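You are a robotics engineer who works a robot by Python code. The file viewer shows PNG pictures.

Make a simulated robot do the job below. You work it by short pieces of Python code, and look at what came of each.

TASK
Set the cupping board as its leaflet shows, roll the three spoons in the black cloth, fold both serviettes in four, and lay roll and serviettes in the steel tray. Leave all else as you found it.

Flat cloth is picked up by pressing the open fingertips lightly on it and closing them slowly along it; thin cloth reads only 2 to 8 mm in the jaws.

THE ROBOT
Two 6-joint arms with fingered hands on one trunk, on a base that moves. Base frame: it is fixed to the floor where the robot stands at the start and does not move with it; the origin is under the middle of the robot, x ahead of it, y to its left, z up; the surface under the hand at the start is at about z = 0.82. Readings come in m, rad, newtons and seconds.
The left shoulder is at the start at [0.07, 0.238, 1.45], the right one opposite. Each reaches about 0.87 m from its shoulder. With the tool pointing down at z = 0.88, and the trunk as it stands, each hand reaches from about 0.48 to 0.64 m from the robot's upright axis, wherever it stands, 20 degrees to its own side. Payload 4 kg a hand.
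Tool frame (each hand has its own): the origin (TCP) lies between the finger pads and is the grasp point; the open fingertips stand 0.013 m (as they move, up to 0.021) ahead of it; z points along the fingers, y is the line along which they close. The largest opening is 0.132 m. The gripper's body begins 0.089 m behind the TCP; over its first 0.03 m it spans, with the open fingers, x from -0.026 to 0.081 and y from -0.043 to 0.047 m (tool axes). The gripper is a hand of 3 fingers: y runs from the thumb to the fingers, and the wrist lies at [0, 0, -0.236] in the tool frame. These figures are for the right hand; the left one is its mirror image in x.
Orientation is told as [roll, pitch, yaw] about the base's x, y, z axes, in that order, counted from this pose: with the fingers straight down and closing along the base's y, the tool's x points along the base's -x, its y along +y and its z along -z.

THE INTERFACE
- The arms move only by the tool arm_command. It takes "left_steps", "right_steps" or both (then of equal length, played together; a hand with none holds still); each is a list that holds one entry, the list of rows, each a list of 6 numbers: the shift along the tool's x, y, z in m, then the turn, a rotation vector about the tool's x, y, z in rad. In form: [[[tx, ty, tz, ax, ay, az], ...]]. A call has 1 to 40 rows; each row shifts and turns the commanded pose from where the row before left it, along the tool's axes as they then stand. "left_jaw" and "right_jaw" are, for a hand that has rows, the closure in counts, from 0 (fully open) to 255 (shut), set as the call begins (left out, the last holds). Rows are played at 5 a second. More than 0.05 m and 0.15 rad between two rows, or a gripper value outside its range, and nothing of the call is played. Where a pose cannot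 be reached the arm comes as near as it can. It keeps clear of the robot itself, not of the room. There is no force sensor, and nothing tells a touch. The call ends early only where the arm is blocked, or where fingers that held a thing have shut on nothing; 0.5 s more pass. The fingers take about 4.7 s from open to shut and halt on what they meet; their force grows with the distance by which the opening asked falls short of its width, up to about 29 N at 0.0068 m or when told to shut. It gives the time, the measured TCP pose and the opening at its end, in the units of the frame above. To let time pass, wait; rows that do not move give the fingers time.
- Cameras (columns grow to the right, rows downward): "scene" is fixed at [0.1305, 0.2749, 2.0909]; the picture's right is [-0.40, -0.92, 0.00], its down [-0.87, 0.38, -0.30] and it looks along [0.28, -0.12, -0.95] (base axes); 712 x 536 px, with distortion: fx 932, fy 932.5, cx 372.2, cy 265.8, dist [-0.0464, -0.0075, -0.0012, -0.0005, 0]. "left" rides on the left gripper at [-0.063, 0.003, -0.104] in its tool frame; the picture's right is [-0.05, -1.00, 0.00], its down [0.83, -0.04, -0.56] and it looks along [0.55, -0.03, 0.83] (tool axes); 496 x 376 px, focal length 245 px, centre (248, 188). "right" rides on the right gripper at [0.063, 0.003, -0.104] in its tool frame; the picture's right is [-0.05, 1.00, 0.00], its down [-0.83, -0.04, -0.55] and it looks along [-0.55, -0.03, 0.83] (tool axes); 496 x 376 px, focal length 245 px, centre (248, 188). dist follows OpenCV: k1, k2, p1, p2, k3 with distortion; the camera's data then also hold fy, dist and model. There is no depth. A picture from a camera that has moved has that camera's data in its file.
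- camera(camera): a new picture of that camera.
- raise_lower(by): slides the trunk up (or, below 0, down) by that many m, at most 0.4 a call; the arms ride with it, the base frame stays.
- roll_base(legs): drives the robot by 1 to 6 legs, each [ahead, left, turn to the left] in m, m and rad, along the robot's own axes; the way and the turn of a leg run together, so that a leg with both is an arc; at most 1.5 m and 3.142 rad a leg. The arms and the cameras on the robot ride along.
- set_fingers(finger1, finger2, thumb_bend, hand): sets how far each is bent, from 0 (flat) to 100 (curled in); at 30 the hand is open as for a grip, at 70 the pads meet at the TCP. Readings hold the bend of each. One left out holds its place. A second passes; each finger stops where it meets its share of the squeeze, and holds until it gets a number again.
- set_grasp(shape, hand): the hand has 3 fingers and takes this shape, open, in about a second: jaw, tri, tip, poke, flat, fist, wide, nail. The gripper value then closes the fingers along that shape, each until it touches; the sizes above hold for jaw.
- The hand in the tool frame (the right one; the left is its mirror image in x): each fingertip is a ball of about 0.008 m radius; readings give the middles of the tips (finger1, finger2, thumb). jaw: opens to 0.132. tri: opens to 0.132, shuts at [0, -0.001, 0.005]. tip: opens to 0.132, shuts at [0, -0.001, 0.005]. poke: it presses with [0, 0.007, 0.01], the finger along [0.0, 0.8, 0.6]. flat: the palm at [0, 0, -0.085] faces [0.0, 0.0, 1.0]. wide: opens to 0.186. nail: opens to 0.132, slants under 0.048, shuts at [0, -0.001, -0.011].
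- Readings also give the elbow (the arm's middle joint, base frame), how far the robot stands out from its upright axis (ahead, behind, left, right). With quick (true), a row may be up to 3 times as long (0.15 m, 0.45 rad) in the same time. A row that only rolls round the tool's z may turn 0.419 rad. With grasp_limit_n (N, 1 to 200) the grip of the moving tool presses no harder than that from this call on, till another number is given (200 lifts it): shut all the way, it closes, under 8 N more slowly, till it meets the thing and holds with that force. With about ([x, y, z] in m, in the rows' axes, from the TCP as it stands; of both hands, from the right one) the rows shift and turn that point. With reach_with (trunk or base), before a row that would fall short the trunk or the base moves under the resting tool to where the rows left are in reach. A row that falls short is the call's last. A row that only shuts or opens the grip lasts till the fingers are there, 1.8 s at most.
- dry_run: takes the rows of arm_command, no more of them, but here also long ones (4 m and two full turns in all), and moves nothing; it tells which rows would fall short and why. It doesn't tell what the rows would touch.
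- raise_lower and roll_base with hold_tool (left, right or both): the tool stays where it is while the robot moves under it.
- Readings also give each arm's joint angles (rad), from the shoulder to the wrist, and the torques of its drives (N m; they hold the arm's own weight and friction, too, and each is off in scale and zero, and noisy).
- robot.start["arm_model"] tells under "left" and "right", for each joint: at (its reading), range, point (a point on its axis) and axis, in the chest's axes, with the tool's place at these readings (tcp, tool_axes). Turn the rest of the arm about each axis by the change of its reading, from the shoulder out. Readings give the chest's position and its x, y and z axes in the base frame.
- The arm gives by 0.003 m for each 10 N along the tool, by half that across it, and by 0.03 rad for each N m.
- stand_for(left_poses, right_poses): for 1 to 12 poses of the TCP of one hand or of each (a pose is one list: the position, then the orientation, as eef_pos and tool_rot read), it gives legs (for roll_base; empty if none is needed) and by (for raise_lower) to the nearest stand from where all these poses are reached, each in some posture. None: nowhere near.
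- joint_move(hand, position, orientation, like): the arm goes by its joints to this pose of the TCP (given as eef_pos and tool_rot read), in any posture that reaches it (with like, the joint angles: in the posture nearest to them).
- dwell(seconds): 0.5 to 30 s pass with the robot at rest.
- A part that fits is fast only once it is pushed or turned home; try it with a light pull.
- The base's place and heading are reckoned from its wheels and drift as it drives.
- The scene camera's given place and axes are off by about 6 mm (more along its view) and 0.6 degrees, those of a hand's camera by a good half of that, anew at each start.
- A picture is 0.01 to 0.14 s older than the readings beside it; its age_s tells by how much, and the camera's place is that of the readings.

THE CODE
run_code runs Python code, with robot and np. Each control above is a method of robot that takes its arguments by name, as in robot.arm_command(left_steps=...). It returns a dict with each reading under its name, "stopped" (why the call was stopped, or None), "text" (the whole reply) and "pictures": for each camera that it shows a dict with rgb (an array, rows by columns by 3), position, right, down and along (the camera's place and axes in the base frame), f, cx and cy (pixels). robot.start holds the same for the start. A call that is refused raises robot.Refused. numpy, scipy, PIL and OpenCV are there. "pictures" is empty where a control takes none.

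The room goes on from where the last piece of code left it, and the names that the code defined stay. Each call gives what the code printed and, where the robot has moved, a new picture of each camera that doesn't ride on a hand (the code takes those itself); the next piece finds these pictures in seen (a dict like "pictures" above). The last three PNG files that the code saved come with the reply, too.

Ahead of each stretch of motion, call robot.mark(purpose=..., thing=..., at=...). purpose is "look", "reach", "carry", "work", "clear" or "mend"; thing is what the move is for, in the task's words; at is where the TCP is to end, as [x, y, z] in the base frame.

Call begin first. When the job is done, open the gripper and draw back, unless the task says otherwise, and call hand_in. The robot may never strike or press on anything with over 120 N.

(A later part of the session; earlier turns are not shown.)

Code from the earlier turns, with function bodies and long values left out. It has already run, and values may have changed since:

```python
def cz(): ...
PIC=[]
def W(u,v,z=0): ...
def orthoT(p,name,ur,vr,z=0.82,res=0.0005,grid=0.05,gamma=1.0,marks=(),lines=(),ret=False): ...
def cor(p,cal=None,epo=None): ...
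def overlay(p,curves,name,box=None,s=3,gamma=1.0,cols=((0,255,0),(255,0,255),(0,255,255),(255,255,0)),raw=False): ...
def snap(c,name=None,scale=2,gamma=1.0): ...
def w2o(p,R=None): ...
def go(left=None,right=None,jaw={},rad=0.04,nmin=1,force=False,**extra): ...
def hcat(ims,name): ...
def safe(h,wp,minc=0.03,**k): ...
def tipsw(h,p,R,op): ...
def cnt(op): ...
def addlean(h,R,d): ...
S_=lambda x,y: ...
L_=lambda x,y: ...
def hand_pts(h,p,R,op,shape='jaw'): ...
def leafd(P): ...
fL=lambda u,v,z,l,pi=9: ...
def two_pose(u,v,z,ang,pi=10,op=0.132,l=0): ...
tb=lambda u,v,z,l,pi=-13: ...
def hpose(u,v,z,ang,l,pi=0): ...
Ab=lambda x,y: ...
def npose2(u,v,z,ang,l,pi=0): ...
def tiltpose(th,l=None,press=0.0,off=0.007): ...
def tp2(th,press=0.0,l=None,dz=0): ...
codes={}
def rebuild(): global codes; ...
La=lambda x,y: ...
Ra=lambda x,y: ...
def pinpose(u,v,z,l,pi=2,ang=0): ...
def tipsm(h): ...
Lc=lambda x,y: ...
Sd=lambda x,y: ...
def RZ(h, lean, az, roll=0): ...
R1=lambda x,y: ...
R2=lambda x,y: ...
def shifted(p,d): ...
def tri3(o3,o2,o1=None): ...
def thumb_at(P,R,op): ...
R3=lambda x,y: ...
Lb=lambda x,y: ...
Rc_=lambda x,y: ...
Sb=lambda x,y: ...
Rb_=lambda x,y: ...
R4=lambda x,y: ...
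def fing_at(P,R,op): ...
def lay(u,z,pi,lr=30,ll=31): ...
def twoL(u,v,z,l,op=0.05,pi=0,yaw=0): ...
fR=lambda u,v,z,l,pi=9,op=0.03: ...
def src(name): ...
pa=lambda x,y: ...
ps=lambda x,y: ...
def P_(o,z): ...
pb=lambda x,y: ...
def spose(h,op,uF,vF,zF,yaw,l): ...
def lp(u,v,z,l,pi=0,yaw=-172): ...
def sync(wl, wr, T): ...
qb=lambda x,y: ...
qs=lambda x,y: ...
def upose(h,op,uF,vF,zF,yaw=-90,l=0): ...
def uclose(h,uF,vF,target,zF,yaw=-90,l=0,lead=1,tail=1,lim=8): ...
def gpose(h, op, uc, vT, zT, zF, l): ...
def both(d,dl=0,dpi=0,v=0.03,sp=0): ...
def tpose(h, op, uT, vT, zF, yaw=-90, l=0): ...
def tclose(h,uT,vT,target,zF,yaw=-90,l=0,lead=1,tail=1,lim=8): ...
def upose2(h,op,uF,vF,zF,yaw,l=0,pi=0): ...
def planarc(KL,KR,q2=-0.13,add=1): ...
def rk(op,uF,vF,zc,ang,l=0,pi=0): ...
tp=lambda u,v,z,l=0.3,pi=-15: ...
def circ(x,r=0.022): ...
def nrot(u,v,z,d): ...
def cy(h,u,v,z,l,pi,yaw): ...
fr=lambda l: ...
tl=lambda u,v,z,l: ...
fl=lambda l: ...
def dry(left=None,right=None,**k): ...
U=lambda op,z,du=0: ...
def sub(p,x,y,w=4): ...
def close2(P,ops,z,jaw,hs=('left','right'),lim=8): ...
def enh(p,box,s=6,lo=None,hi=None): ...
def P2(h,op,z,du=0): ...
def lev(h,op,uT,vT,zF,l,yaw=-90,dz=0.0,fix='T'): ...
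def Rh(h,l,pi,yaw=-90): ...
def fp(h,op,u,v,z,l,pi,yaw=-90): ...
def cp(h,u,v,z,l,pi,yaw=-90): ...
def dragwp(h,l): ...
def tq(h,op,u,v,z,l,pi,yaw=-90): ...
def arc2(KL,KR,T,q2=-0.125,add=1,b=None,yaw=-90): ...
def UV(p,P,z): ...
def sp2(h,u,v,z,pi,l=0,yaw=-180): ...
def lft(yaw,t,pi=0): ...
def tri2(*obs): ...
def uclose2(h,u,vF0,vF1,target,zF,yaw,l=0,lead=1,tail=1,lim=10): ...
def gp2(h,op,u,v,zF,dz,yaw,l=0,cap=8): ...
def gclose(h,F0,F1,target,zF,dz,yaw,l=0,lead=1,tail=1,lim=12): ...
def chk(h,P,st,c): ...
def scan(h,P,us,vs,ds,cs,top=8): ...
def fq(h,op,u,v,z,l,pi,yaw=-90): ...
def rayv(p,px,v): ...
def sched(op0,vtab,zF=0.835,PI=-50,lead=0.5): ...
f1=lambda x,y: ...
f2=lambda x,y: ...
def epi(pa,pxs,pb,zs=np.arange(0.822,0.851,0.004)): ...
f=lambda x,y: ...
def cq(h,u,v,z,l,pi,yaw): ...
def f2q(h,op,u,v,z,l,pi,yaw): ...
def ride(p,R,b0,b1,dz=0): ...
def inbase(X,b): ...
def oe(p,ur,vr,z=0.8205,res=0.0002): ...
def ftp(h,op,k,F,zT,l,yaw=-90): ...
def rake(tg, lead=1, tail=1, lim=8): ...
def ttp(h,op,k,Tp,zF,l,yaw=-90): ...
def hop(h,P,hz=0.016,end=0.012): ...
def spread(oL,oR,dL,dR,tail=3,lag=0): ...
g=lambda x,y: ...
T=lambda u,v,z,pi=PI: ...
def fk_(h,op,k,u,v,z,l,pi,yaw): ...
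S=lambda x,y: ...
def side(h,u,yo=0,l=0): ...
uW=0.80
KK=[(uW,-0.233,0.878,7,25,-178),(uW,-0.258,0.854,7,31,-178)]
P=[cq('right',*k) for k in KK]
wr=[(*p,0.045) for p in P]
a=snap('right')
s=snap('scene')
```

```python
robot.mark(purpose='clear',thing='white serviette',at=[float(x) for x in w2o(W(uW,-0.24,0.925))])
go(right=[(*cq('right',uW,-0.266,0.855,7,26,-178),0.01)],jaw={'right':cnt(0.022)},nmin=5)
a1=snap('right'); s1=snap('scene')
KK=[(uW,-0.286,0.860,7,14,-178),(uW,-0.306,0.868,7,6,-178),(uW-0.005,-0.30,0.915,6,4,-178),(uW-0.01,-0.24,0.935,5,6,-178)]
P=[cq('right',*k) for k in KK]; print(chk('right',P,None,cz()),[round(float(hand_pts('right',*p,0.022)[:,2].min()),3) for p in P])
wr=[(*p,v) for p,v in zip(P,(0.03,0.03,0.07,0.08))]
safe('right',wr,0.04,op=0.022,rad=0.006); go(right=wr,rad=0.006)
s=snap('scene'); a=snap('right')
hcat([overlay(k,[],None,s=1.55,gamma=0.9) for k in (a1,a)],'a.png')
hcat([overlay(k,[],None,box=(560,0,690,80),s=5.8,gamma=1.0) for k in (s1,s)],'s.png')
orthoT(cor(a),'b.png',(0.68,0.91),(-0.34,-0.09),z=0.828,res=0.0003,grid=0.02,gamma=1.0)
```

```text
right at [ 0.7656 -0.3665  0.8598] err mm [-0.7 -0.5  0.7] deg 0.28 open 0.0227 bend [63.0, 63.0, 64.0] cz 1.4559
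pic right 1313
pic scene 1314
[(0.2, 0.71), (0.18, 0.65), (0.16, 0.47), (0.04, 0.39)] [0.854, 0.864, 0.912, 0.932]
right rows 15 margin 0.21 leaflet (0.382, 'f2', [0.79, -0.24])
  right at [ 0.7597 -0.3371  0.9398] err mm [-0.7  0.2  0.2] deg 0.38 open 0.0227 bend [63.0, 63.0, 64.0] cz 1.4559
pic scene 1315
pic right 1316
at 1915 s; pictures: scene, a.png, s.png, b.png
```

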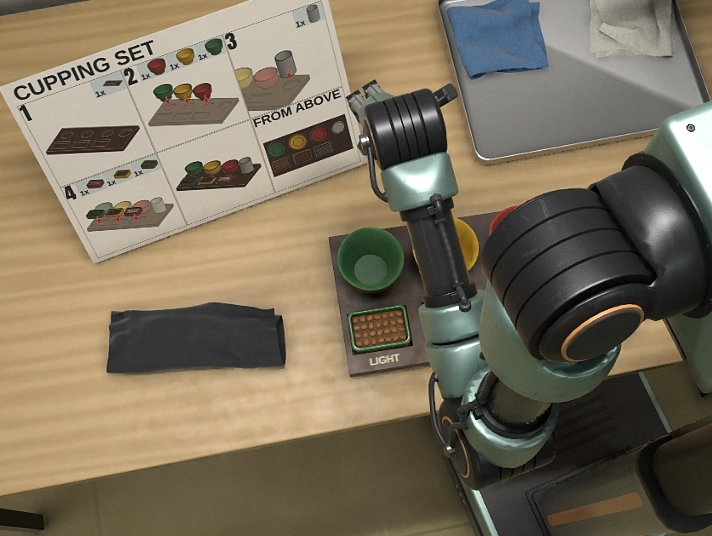

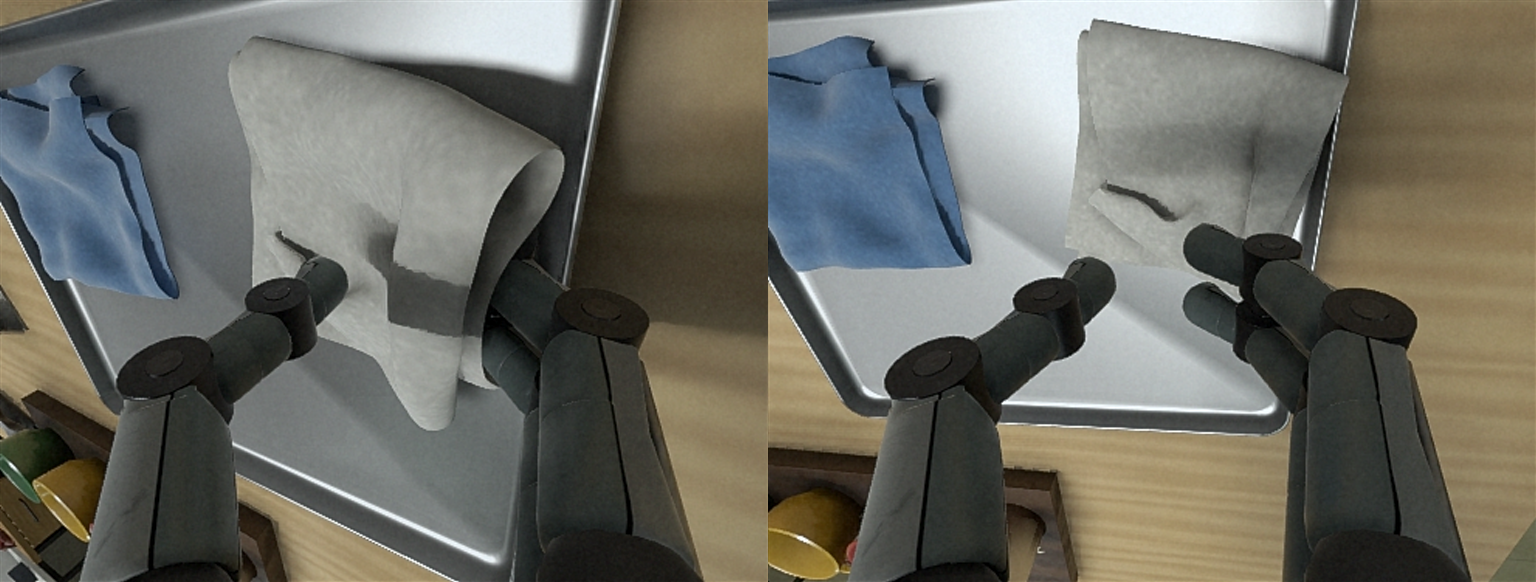

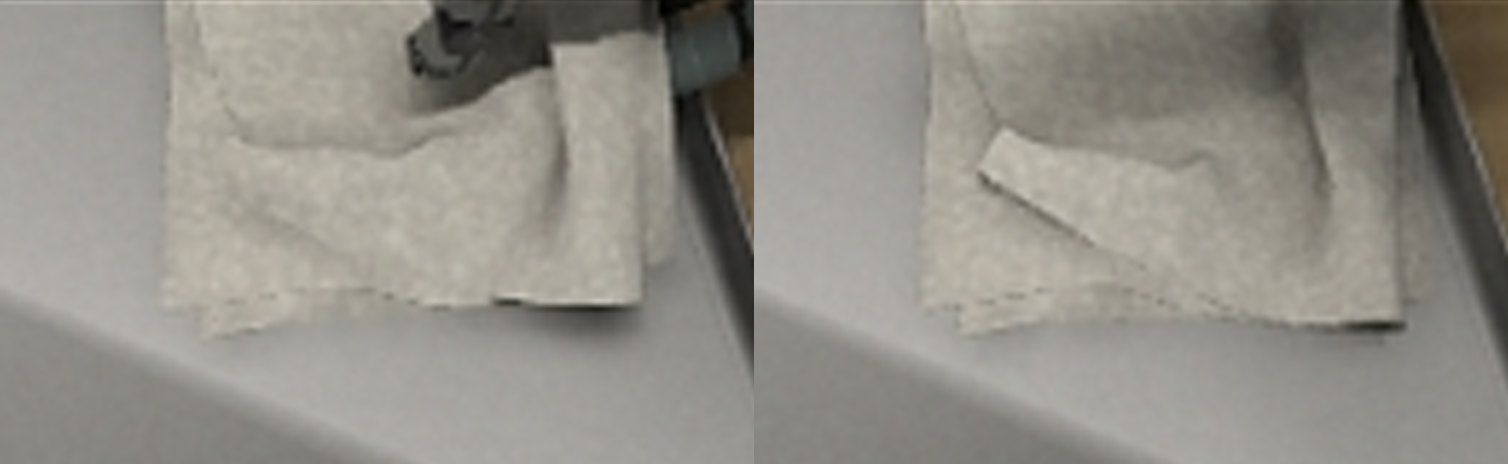

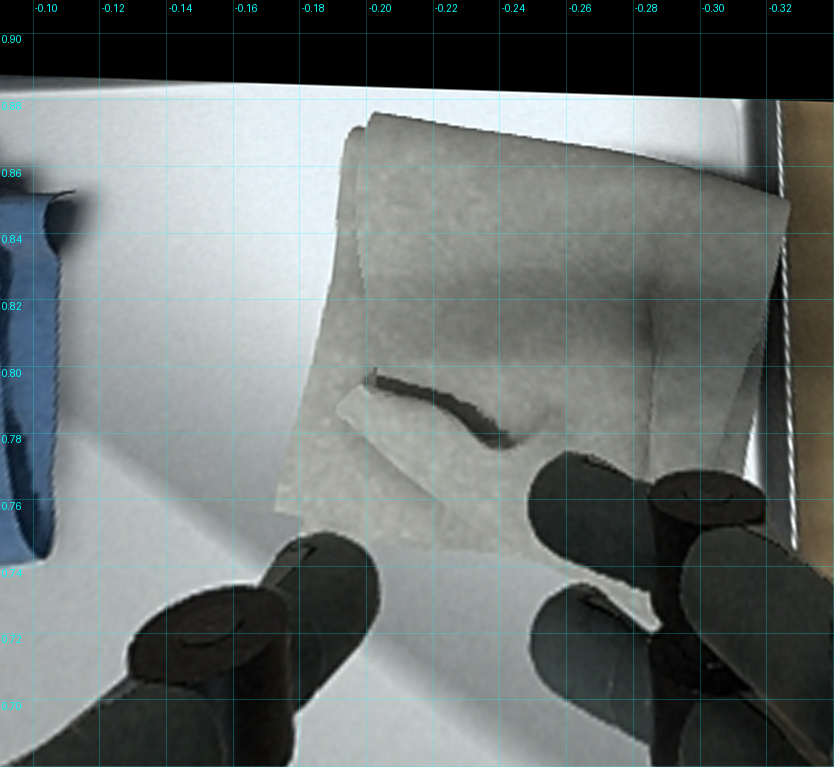

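```python
def avg(cam,n=4):
    ims=[snap(cam) for _ in range(n)]
    m=dict(ims[0]); m['rgb']=np.mean([k['rgb'].astype(float) for k in ims],0).astype(np.uint8); return m
ma=avg('right'); ms=avg('scene',6)
def stretch(p,box,s,lo=2,hi=98):
    from PIL import Image
    im=p['rgb'][box[1]:box[3],box[0]:box[2]].astype(float); g=im.mean(2); a_,b_=np.percentile(g,[lo,hi])
    im=np.clip((im-a_)/(b_-a_),0,1)*255
    return Image.fromarray(im.astype(np.uint8)).resize((int(im.shape[1]*s),int(im.shape[0]*s)),Image.BICUBIC)
stretch(ma,(185,80,335,190),8).save('a.png')
stretch(ms,(580,0,680,65),12,5,99).save('s.png')
stretch(a1,(150,110,270,230),8).save('b.png')
```

```text
pic right 1317
pic right 1318
pic right 1319
pic right 1320
pic scene 1321
pic scene 1322
pic scene 1323
pic scene 1324
pic scene 1325
pic scene 1326
at 1915 s; pictures: a.png, s.png, b.png
```

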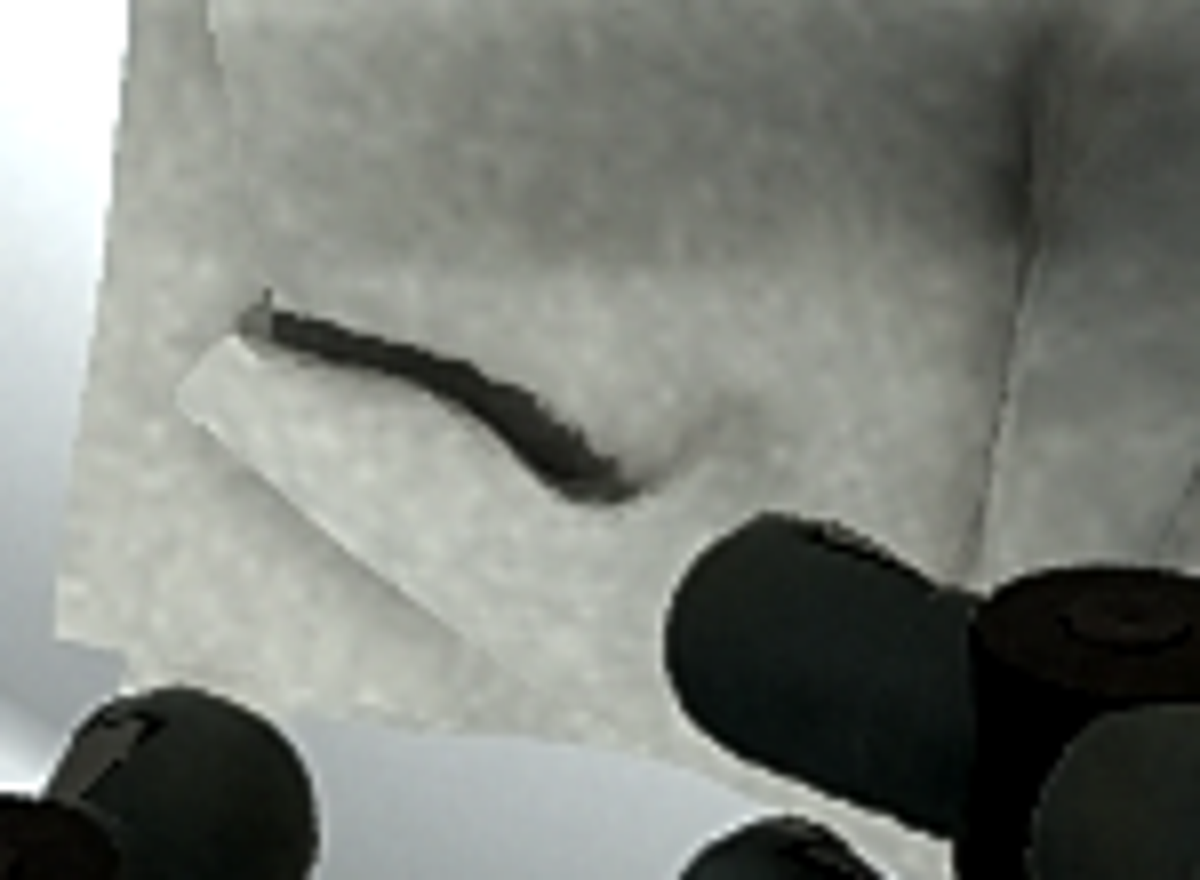

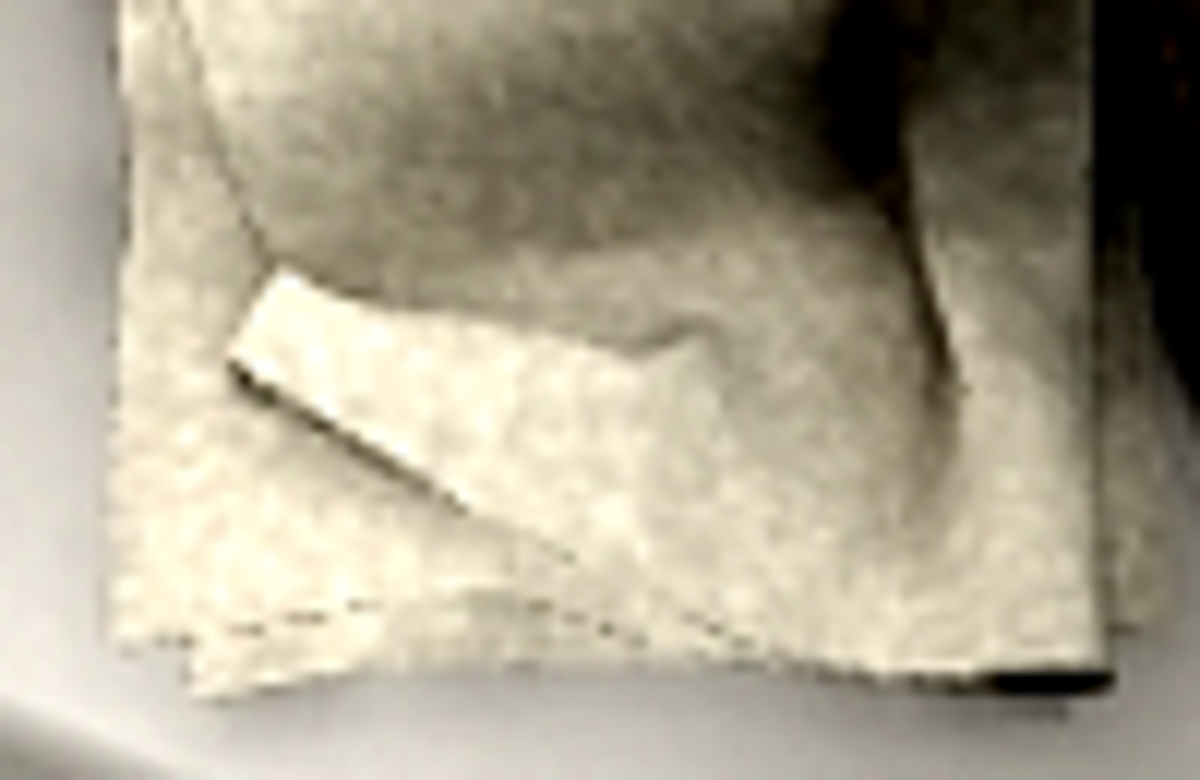

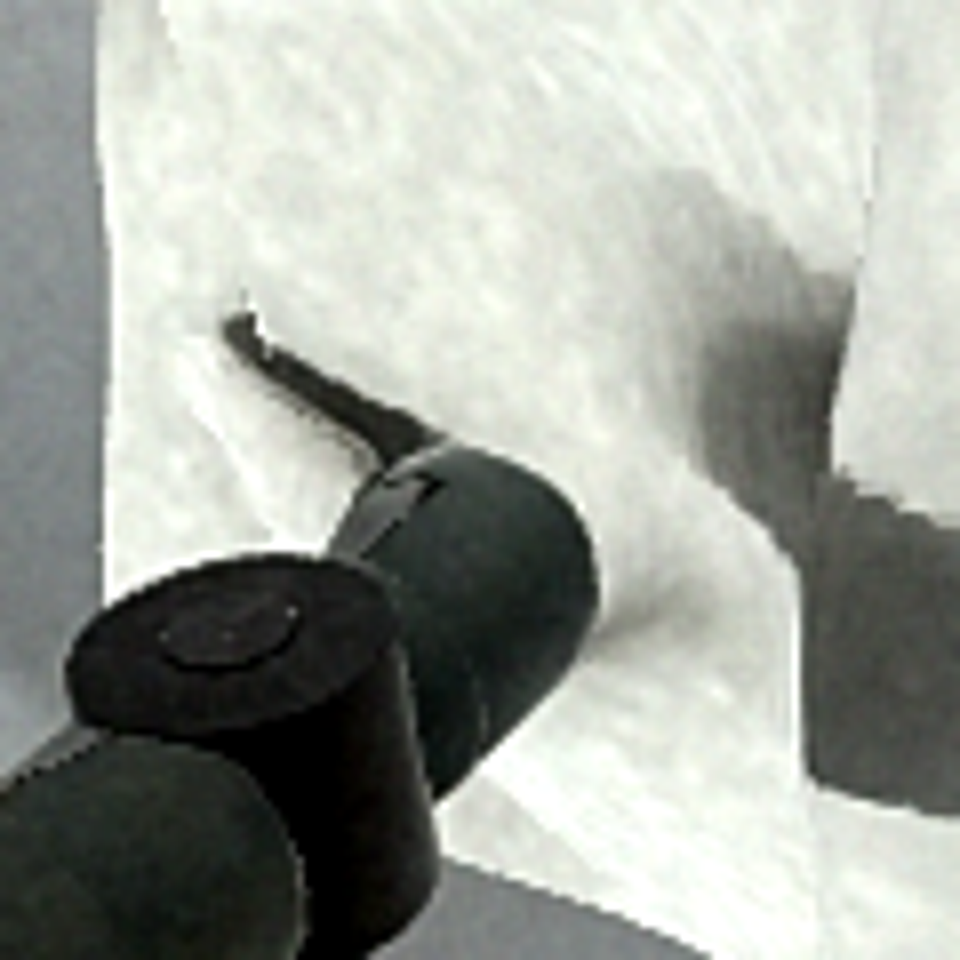

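```python
src('tri2'); src('UV'); src('tq'); src('fk_'); src('tipsm')
for z in (0.824,0.828,0.832,0.836,0.84):
    print(z,'hand',UV(cor(ma),[(192.1,159.4),(207.3,129.4),(214.8,121.9),(185+570/8,80+497/8)],z),'scene',UV(cor(ms),[(589.3,54),(599.2,30.4),(603.6,22.3),(580+630/12,358/12)],z))
print(UV(cor(a1),[(170.6,155),(176.9,151.9)],0.83))
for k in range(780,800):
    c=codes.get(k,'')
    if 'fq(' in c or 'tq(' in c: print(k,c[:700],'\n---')
```

```text
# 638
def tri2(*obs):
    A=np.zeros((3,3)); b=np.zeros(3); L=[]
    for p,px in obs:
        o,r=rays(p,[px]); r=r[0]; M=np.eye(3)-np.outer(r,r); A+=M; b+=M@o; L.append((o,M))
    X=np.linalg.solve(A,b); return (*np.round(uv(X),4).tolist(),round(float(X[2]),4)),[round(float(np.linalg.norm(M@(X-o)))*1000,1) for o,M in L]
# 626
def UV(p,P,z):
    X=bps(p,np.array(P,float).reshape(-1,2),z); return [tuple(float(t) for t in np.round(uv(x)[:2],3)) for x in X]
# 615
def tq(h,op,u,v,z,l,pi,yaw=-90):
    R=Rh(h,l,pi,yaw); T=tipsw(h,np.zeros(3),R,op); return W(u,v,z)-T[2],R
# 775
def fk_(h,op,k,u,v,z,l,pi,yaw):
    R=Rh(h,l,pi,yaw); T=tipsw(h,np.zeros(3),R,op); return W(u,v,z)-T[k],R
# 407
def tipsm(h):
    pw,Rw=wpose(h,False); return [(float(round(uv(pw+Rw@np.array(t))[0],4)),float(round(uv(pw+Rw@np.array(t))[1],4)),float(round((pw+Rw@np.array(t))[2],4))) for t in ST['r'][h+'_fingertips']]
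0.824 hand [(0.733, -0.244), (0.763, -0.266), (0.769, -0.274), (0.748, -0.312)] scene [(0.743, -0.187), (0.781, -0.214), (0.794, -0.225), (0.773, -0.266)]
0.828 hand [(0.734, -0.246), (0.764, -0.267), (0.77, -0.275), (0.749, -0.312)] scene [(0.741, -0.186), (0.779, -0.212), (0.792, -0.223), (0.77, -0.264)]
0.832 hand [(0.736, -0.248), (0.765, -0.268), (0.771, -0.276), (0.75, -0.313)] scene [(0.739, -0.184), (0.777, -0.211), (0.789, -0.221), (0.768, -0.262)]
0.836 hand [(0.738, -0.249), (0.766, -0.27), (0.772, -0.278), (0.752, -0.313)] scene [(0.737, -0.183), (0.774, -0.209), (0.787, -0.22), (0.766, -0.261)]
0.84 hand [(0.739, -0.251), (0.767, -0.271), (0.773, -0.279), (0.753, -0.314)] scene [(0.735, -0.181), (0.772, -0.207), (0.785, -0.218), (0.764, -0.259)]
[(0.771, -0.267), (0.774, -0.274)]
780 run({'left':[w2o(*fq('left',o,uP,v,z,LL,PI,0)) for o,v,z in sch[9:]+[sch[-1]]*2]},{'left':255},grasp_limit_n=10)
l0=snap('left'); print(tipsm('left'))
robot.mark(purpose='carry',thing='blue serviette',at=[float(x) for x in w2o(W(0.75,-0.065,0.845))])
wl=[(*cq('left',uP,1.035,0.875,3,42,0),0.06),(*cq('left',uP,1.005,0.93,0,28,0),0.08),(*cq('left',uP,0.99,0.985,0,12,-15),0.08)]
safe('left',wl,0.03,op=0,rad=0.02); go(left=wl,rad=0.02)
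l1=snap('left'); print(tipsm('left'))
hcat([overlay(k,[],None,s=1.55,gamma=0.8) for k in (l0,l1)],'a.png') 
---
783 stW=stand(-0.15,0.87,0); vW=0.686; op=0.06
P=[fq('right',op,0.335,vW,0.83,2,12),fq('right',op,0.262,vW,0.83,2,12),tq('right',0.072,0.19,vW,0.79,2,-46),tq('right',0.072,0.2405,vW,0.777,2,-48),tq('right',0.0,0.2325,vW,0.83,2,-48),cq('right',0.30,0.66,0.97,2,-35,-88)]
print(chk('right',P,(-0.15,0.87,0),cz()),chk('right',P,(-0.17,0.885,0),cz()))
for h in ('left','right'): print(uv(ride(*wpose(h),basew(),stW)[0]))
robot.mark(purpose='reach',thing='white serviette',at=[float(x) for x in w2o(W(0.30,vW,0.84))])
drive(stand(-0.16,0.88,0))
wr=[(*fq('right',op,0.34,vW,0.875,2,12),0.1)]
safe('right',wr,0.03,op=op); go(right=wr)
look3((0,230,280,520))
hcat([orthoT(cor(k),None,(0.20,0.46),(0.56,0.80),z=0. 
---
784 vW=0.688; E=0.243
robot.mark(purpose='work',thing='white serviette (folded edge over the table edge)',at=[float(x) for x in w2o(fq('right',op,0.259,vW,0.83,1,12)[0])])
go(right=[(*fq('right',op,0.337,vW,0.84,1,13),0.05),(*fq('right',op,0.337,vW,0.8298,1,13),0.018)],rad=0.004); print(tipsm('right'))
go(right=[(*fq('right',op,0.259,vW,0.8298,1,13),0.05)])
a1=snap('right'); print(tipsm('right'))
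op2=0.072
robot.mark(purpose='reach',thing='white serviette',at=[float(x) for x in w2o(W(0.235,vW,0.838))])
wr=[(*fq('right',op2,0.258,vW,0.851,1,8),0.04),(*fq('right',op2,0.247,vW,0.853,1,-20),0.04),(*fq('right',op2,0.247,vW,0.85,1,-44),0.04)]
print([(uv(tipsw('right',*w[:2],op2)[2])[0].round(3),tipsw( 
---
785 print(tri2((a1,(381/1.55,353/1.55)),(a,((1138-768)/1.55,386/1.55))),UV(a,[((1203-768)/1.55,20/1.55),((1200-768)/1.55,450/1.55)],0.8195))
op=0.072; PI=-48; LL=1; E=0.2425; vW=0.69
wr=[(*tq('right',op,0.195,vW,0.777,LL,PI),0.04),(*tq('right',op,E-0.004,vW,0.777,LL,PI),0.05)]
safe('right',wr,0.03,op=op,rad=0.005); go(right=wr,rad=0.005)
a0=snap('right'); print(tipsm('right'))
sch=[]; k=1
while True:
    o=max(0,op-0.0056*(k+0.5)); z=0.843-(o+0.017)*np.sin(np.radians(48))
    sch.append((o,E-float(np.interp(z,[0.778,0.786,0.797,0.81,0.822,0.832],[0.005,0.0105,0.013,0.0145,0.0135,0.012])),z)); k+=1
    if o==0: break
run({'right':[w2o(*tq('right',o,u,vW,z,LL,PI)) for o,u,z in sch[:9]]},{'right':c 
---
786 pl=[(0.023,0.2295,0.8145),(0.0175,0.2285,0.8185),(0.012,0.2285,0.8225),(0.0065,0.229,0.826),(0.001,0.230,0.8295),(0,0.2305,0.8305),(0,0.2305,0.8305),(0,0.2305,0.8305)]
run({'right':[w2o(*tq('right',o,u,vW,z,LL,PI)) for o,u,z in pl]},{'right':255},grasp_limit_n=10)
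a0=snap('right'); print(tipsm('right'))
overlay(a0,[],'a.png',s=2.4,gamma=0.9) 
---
at 1915 s; pictures: none, as the robot has not moved
```

```python
src('cor'); src('bps'); src('rays')
for z in (0.824,0.828,0.832,0.836,0.84):
    print(z,'hand',UV(ma,[(192.1,159.4),(207.3,129.4),(214.8,121.9),(185+570/8,80+497/8)],z),'scene',UV(ms,[(589.3,54),(599.2,30.4),(603.6,22.3),(580+630/12,358/12)],z))
print(UV(a1,[(170.6,155),(176.9,151.9)],0.83))
```

```text
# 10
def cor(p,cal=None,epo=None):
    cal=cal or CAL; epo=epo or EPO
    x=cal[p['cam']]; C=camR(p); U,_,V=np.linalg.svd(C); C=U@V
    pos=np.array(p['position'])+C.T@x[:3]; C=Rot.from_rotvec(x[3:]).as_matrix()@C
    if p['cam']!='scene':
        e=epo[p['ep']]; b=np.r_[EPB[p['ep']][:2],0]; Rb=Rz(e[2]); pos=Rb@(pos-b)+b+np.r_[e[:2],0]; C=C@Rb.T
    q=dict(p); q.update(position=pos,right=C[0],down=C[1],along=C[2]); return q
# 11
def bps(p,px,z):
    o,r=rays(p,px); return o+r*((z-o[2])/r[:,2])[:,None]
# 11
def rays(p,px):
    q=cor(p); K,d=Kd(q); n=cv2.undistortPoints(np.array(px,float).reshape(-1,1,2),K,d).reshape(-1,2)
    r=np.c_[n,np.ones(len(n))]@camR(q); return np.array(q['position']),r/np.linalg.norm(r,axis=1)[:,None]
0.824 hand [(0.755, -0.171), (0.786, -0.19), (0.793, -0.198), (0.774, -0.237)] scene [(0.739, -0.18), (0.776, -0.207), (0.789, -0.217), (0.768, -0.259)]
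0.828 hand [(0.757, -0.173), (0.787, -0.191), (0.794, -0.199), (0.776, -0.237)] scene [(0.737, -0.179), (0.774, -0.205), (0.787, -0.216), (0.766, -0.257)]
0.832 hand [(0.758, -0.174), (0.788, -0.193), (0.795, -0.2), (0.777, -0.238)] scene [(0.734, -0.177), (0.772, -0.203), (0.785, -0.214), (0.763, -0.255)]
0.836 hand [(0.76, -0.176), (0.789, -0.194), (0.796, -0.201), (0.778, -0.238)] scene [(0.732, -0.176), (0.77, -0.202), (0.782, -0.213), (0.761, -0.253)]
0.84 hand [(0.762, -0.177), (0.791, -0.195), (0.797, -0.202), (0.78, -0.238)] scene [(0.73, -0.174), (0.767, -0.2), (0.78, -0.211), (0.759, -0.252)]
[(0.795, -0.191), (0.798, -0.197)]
at 1915 s; pictures: none, as the robot has not moved
```

```python
op=0.05
KK=[(0.80,-0.215,0.868),(0.797,-0.213,0.838),(0.768,-0.210,0.8375),(0.764,-0.212,0.862),(0.79,-0.215,0.885)]
P=[fq('right',op,*k,0,12,-178) for k in KK]; print(chk('right',P,None,cz()),[np.round(tipsw('right',*p,op)[:,2],4).tolist() for p in P[1:2]])
robot.mark(purpose='work',thing='white serviette (smooth its corner)',at=[float(x) for x in w2o(P[2][0])])
wr=[(*p,v) for p,v in zip(P,(0.06,0.03,0.03,0.04,0.06))]
safe('right',wr,0.04,op=op,rad=0.003)
go(right=wr[:3],rad=0.003,jaw={'right':cnt(op)}); a1=snap('right'); s1=snap('scene'); print(tipsm('right'))
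go(right=wr[3:],rad=0.01)
s=snap('scene'); a=snap('right')
hcat([overlay(k,[],None,s=1.55,gamma=0.9) for k in (a1,a)],'a.png')
hcat([overlay(k,[],None,box=(560,0,690,80),s=5.8,gamma=1.0) for k in (s1,s)],'s.png')
```

```text
[(-0.02, 0.59), (-0.03, 0.7), (-0.05, 0.65), (-0.05, 0.56), (-0.03, 0.52)] [[0.838, 0.838, 0.8527]]
right rows 23 margin 0.13 leaflet (0.326, 'f2', [0.764, -0.181])
  right at [ 0.746  -0.2732  0.8493] err mm [-0.8 -0.2  0. ] deg 0.51 open 0.0495 bend [55.0, 55.0, 55.0] cz 1.4559
pic right 1327
pic scene 1328
[(0.7795, -0.2101, 0.8379), (0.7553, -0.2105, 0.8384), (0.7642, -0.1449, 0.852)]
  right at [ 0.7668 -0.2812  0.8972] err mm [-1.  -0.1  0.4] deg 0.51 open 0.0495 bend [55.0, 55.0, 55.0] cz 1.4559
pic scene 1329
pic right 1330
at 1921 s; pictures: scene, a.png, s.png
```

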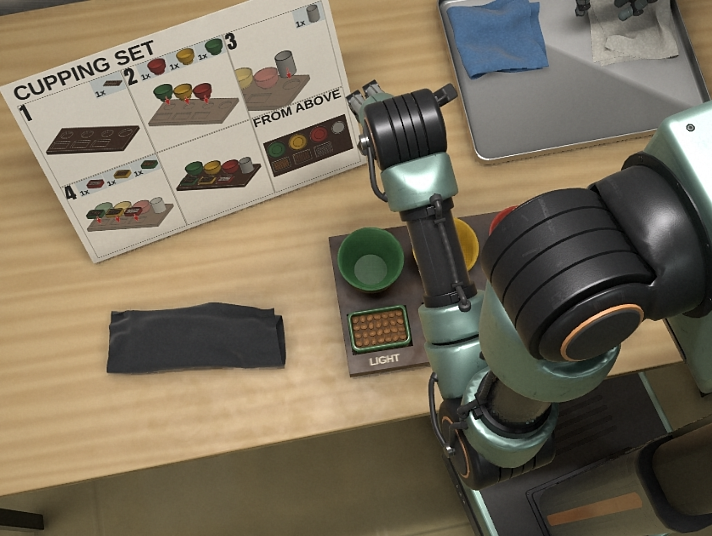

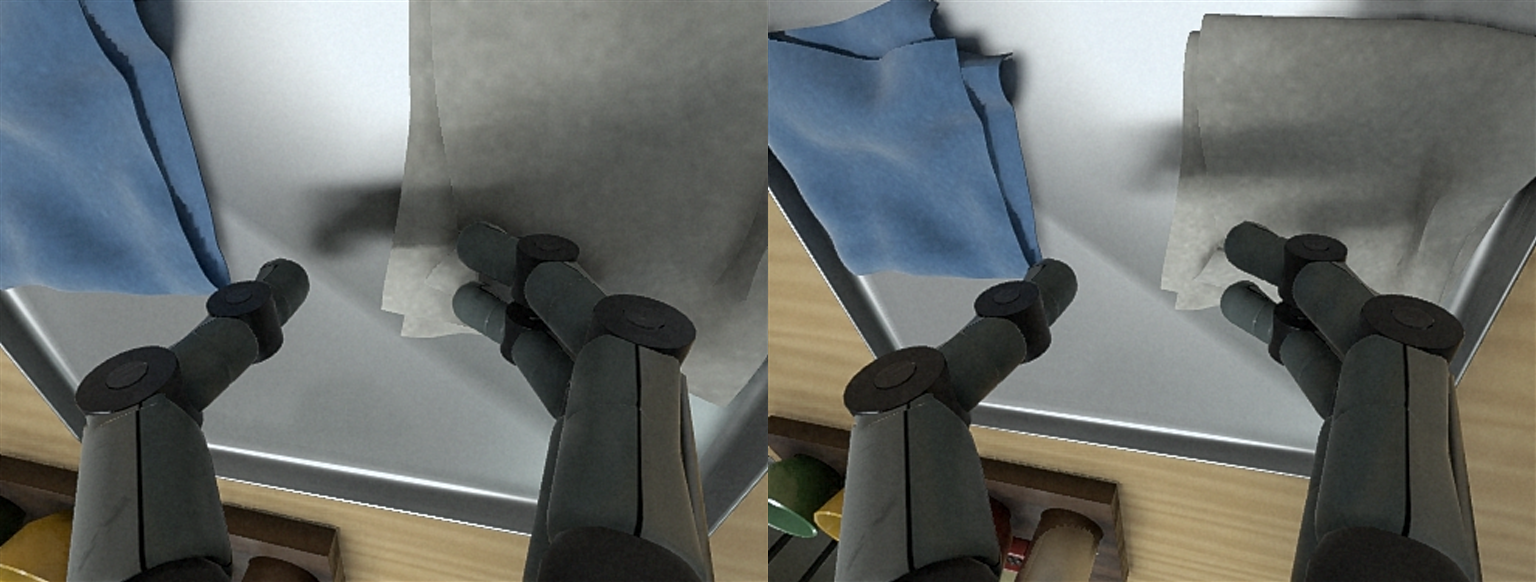

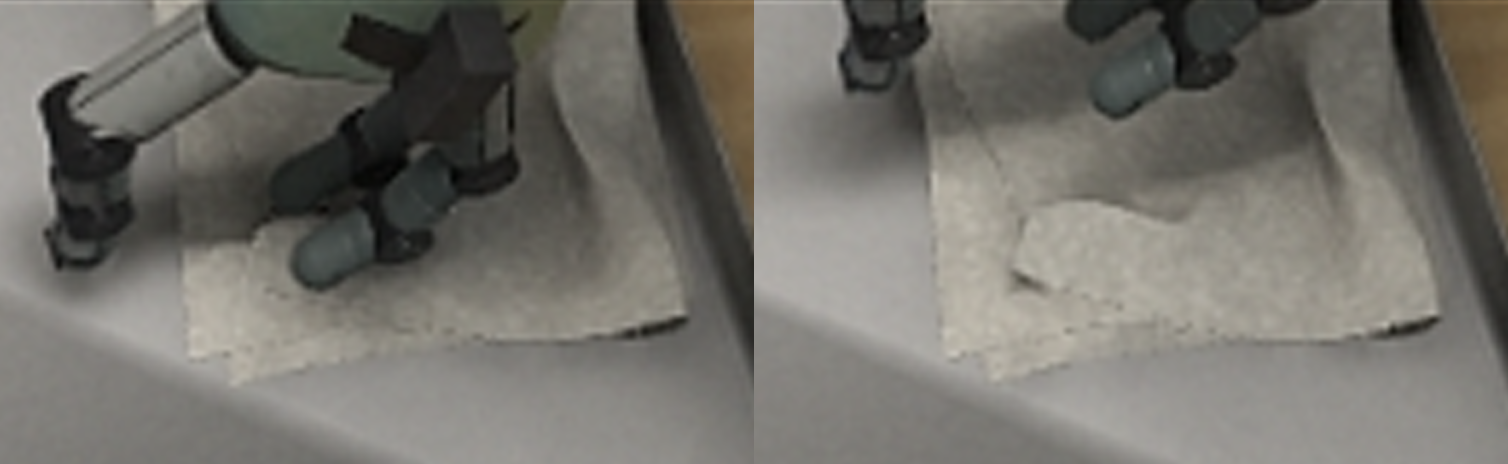

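```python
ma=avg('right'); ms=avg('scene',6)
stretch(ma,(240,110,360,220),8,20,99).save('a.png')
stretch(ms,(580,0,690,75),11,10,99).save('s.png')
orthoT(cor(ma),'b.png',(0.70,0.90),(-0.34,-0.12),z=0.828,res=0.00025,grid=0.02,gamma=1.0)
```

```text
pic right 1331
pic right 1332
pic right 1333
pic right 1334
pic scene 1335
pic scene 1336
pic scene 1337
pic scene 1338
pic scene 1339
pic scene 1340
at 1921 s; pictures: a.png, s.png, b.png
```

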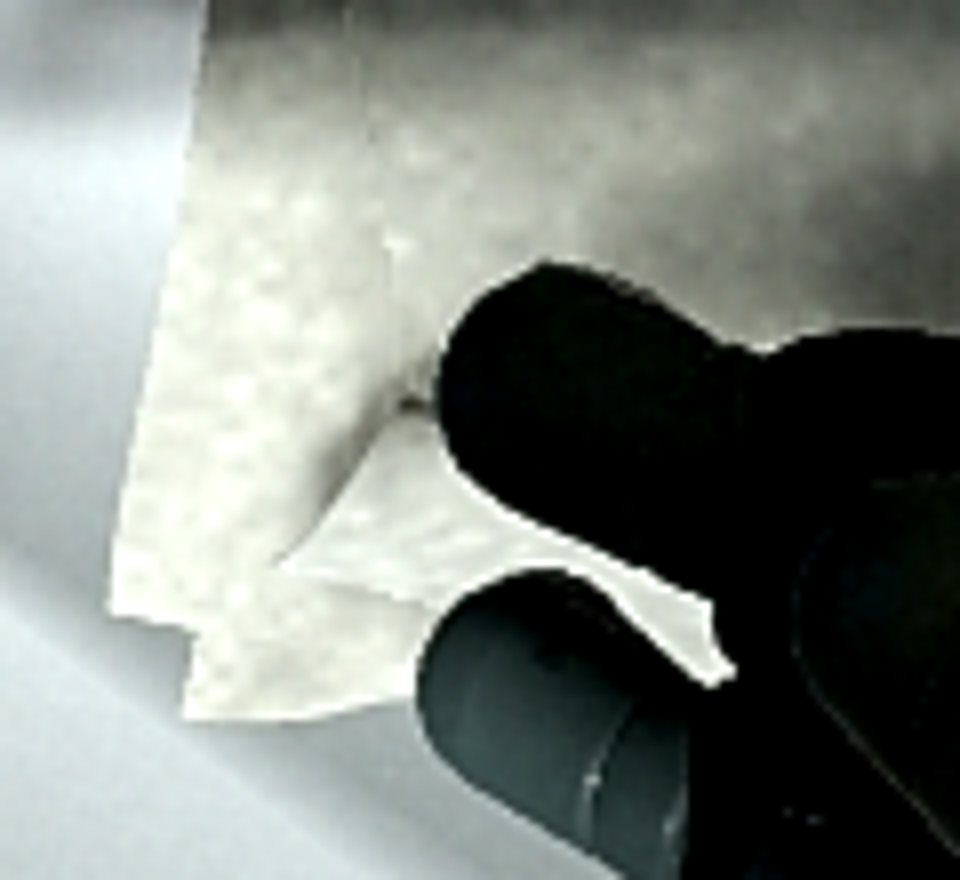

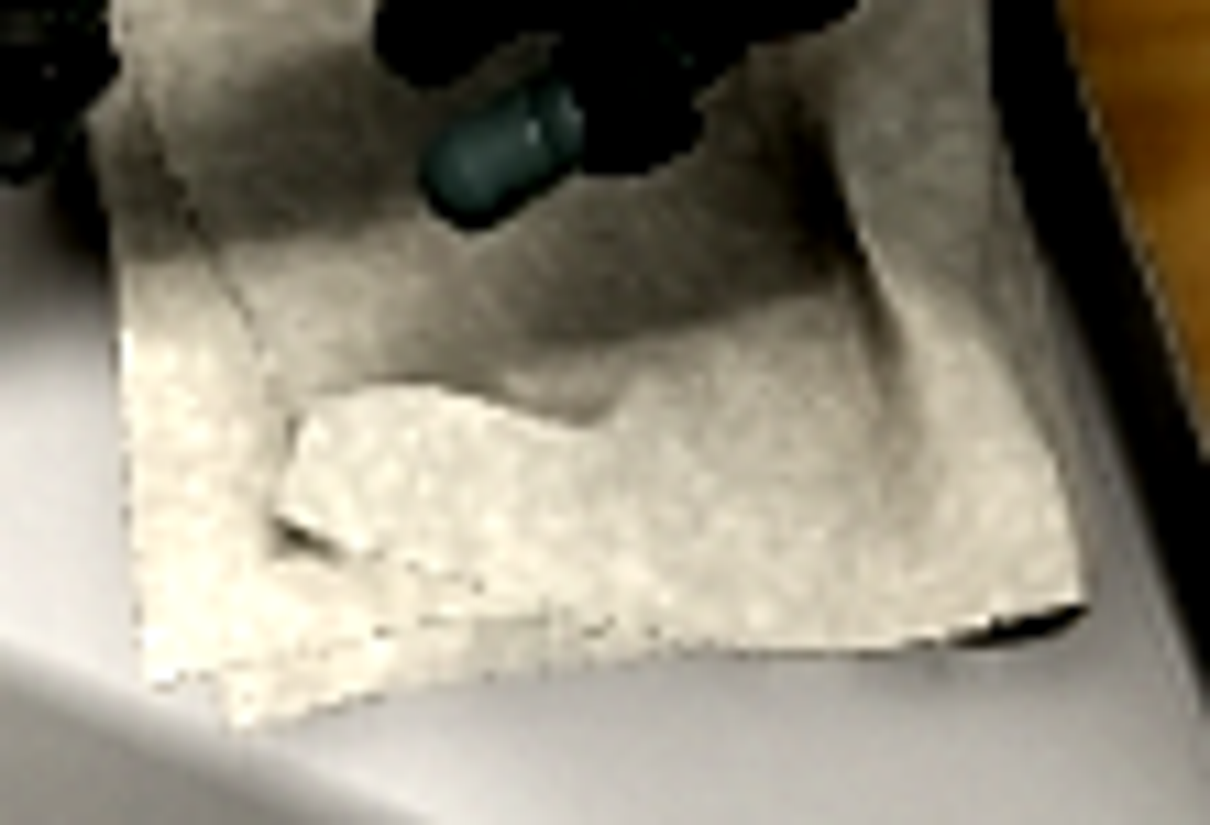

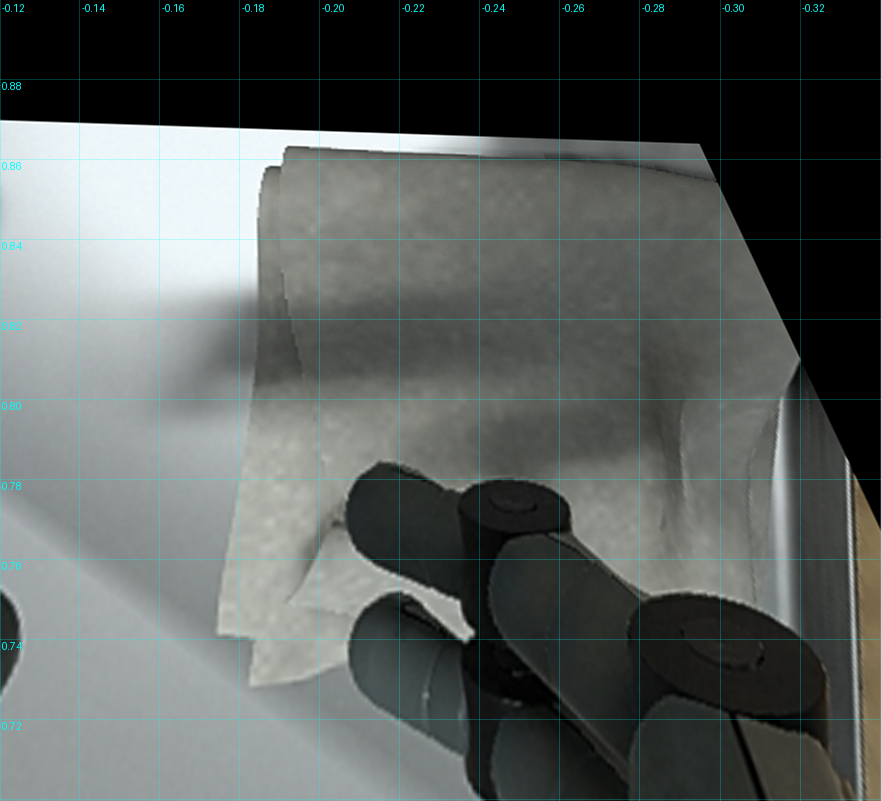

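```python
op=0.036
KK=[(0.81,-0.214,0.852),(0.812,-0.214,0.8335),(0.821,-0.183,0.8335),(0.818,-0.187,0.86),(0.805,-0.205,0.925)]
P=[fq('right',op,*k,0,pi,-178) for k,pi in zip(KK,(17,18,18,17,12))]; print(chk('right',P,None,cz()),[np.round(tipsw('right',*p,op)[:,2],4).tolist() for p in P[1:2]])
robot.mark(purpose='work',thing='white serviette (slide it off the rim)',at=[float(x) for x in w2o(P[2][0])])
wr=[(*p,v) for p,v in zip(P,(0.06,0.025,0.03,0.04,0.07))]
safe('right',wr,0.04,op=op,rad=0.002)
go(right=wr[:3],rad=0.002,jaw={'right':cnt(op)}); a1=snap('right'); s1=snap('scene'); print(tipsm('right'))
robot.mark(purpose='clear',thing='white serviette',at=[float(x) for x in w2o(P[4][0])])
go(right=wr[3:],rad=0.01)
s=snap('scene'); a=avg('right')
hcat([overlay(k,[],None,s=1.55,gamma=0.9) for k in (a1,a)],'a.png')
hcat([overlay(k,[],None,box=(560,0,690,80),s=5.8,gamma=1.0) for k in (s1,s)],'s.png')
orthoT(cor(a),'b.png',(0.70,0.90),(-0.34,-0.04),z=0.828,res=0.00025,grid=0.02,gamma=1.0)
```

```text
[(0.03, 0.68), (0.04, 0.74), (-0.01, 0.59), (-0.01, 0.7), (-0.03, 0.42)] [[0.8335, 0.8335, 0.8506]]
right rows 21 margin 0.15 leaflet (0.33, 'f2', [0.817, -0.164])
  right at [ 0.8019 -0.2615  0.8475] err mm [-0.3  0.3  1.2] deg 0.66 open 0.0352 bend [59.0, 59.0, 59.0] cz 1.4559
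pic right 1341
pic scene 1342
[(0.8327, -0.1828, 0.8348), (0.8088, -0.1832, 0.8342), (0.8196, -0.1337, 0.852)]
  right at [ 0.7832 -0.2799  0.9358] err mm [-0.2  0.2  0.5] deg 0.22 open 0.0356 bend [59.0, 59.0, 59.0] cz 1.4559
pic scene 1343
pic right 1344
pic right 1345
pic right 1346
pic right 1347
at 1926 s; pictures: scene, a.png, s.png, b.png
```

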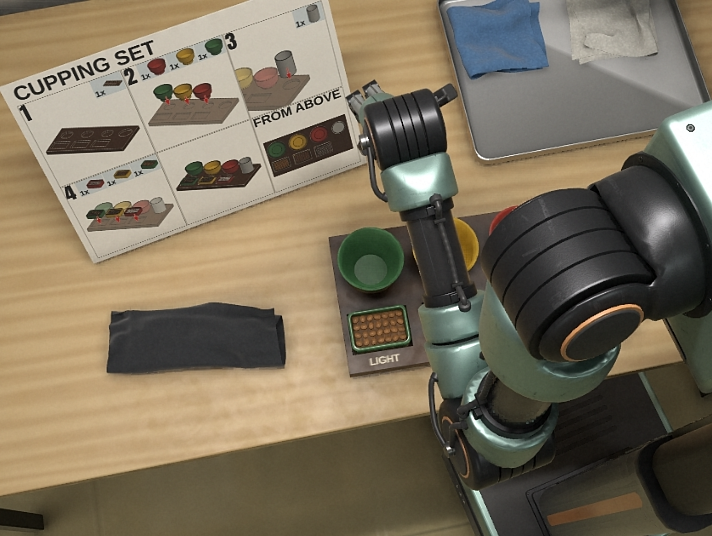

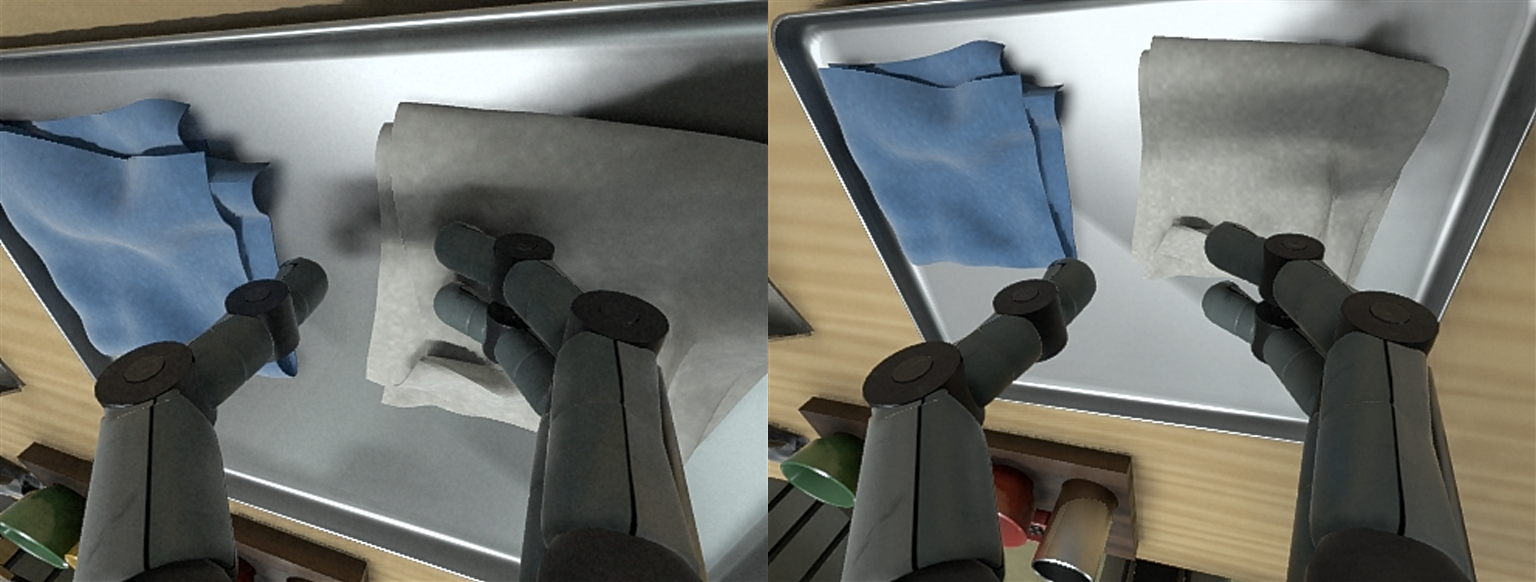

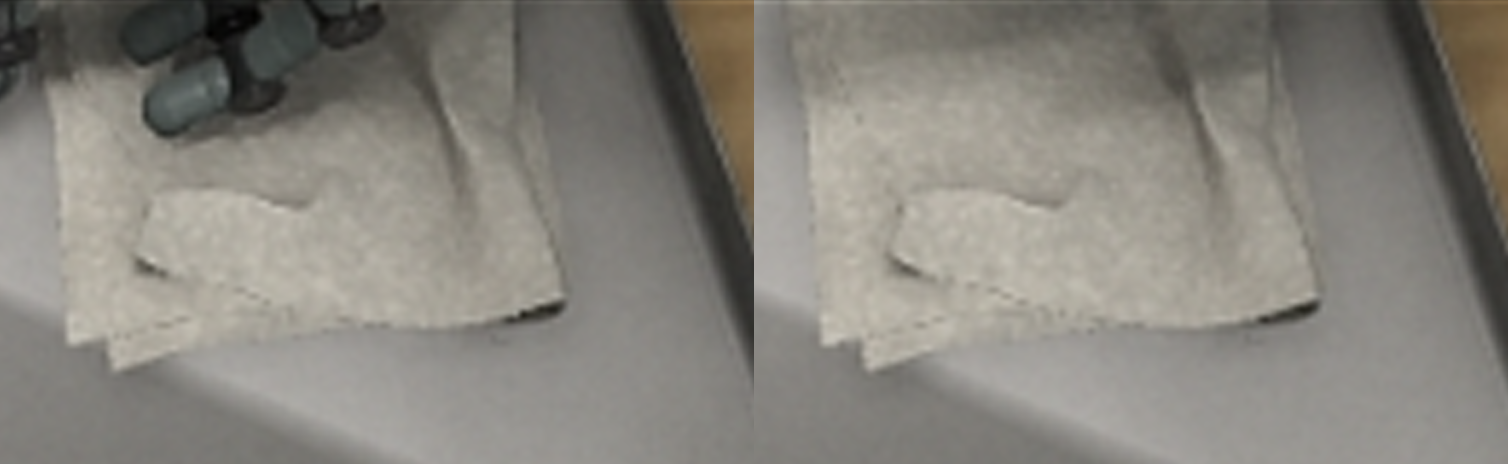

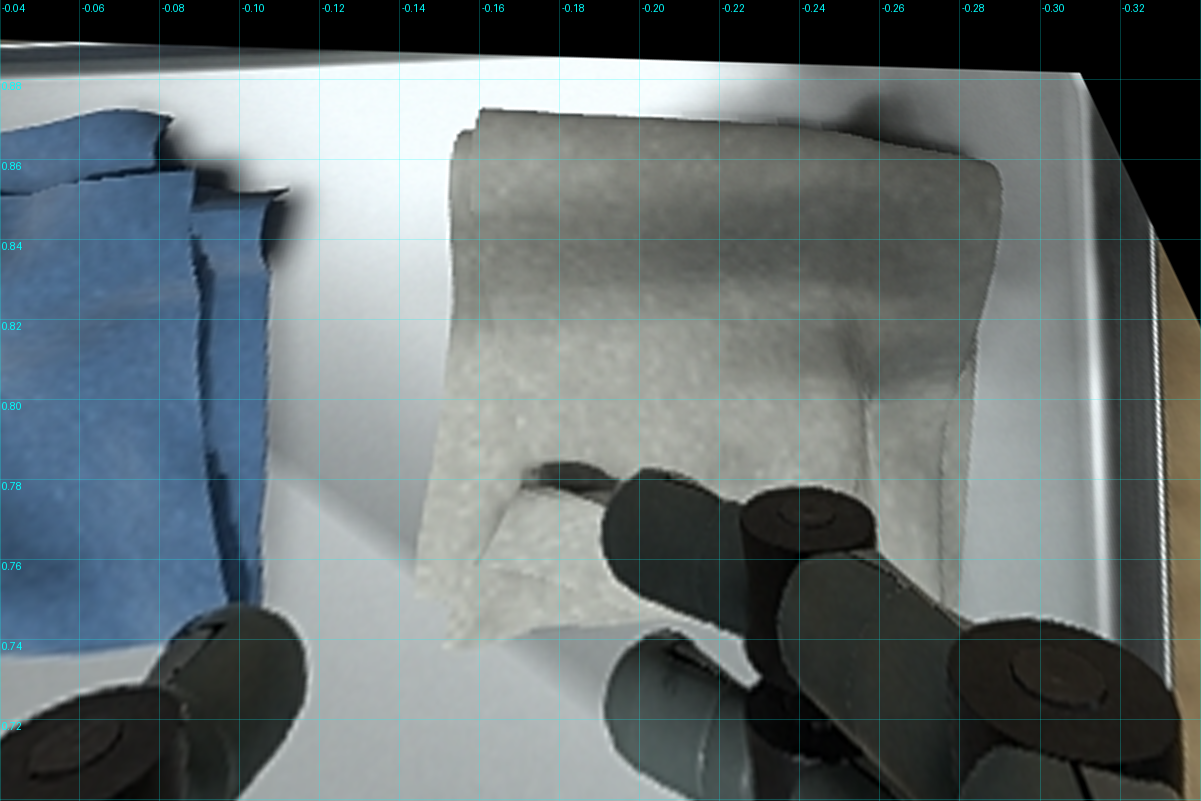

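```python
from PIL import Image
def st2(p,box,s,g=0.7):
    im=p['rgb'][box[1]:box[3],box[0]:box[2]].astype(float)/255
    im=(im**g*255).astype(np.uint8)
    return Image.fromarray(im).resize((int(im.shape[1]*s),int(im.shape[0]*s)),Image.BICUBIC)
def cat(ims,name):
    w=sum(i.width for i in ims); h=max(i.height for i in ims); o=Image.new('RGB',(w,h)); x=0
    for i in ims: o.paste(i,(x,0)); x+=i.width
    o.save(name)
cat([st2(PIC[1341],(90,50,200,170),6.5),st2(PIC[1311],(40,30,130,130),7.8)],'a.png')
cat([st2(a,(120,15,210,105),8),st2(PIC[1313],(15,30,105,120),8)],'b.png')
cat([st2(PIC[k],(530,0,660,70),3.8,1) for k in (1308,1310,1312)],'s.png')
```

```text
at 1926 s; pictures: a.png, b.png, s.png
```

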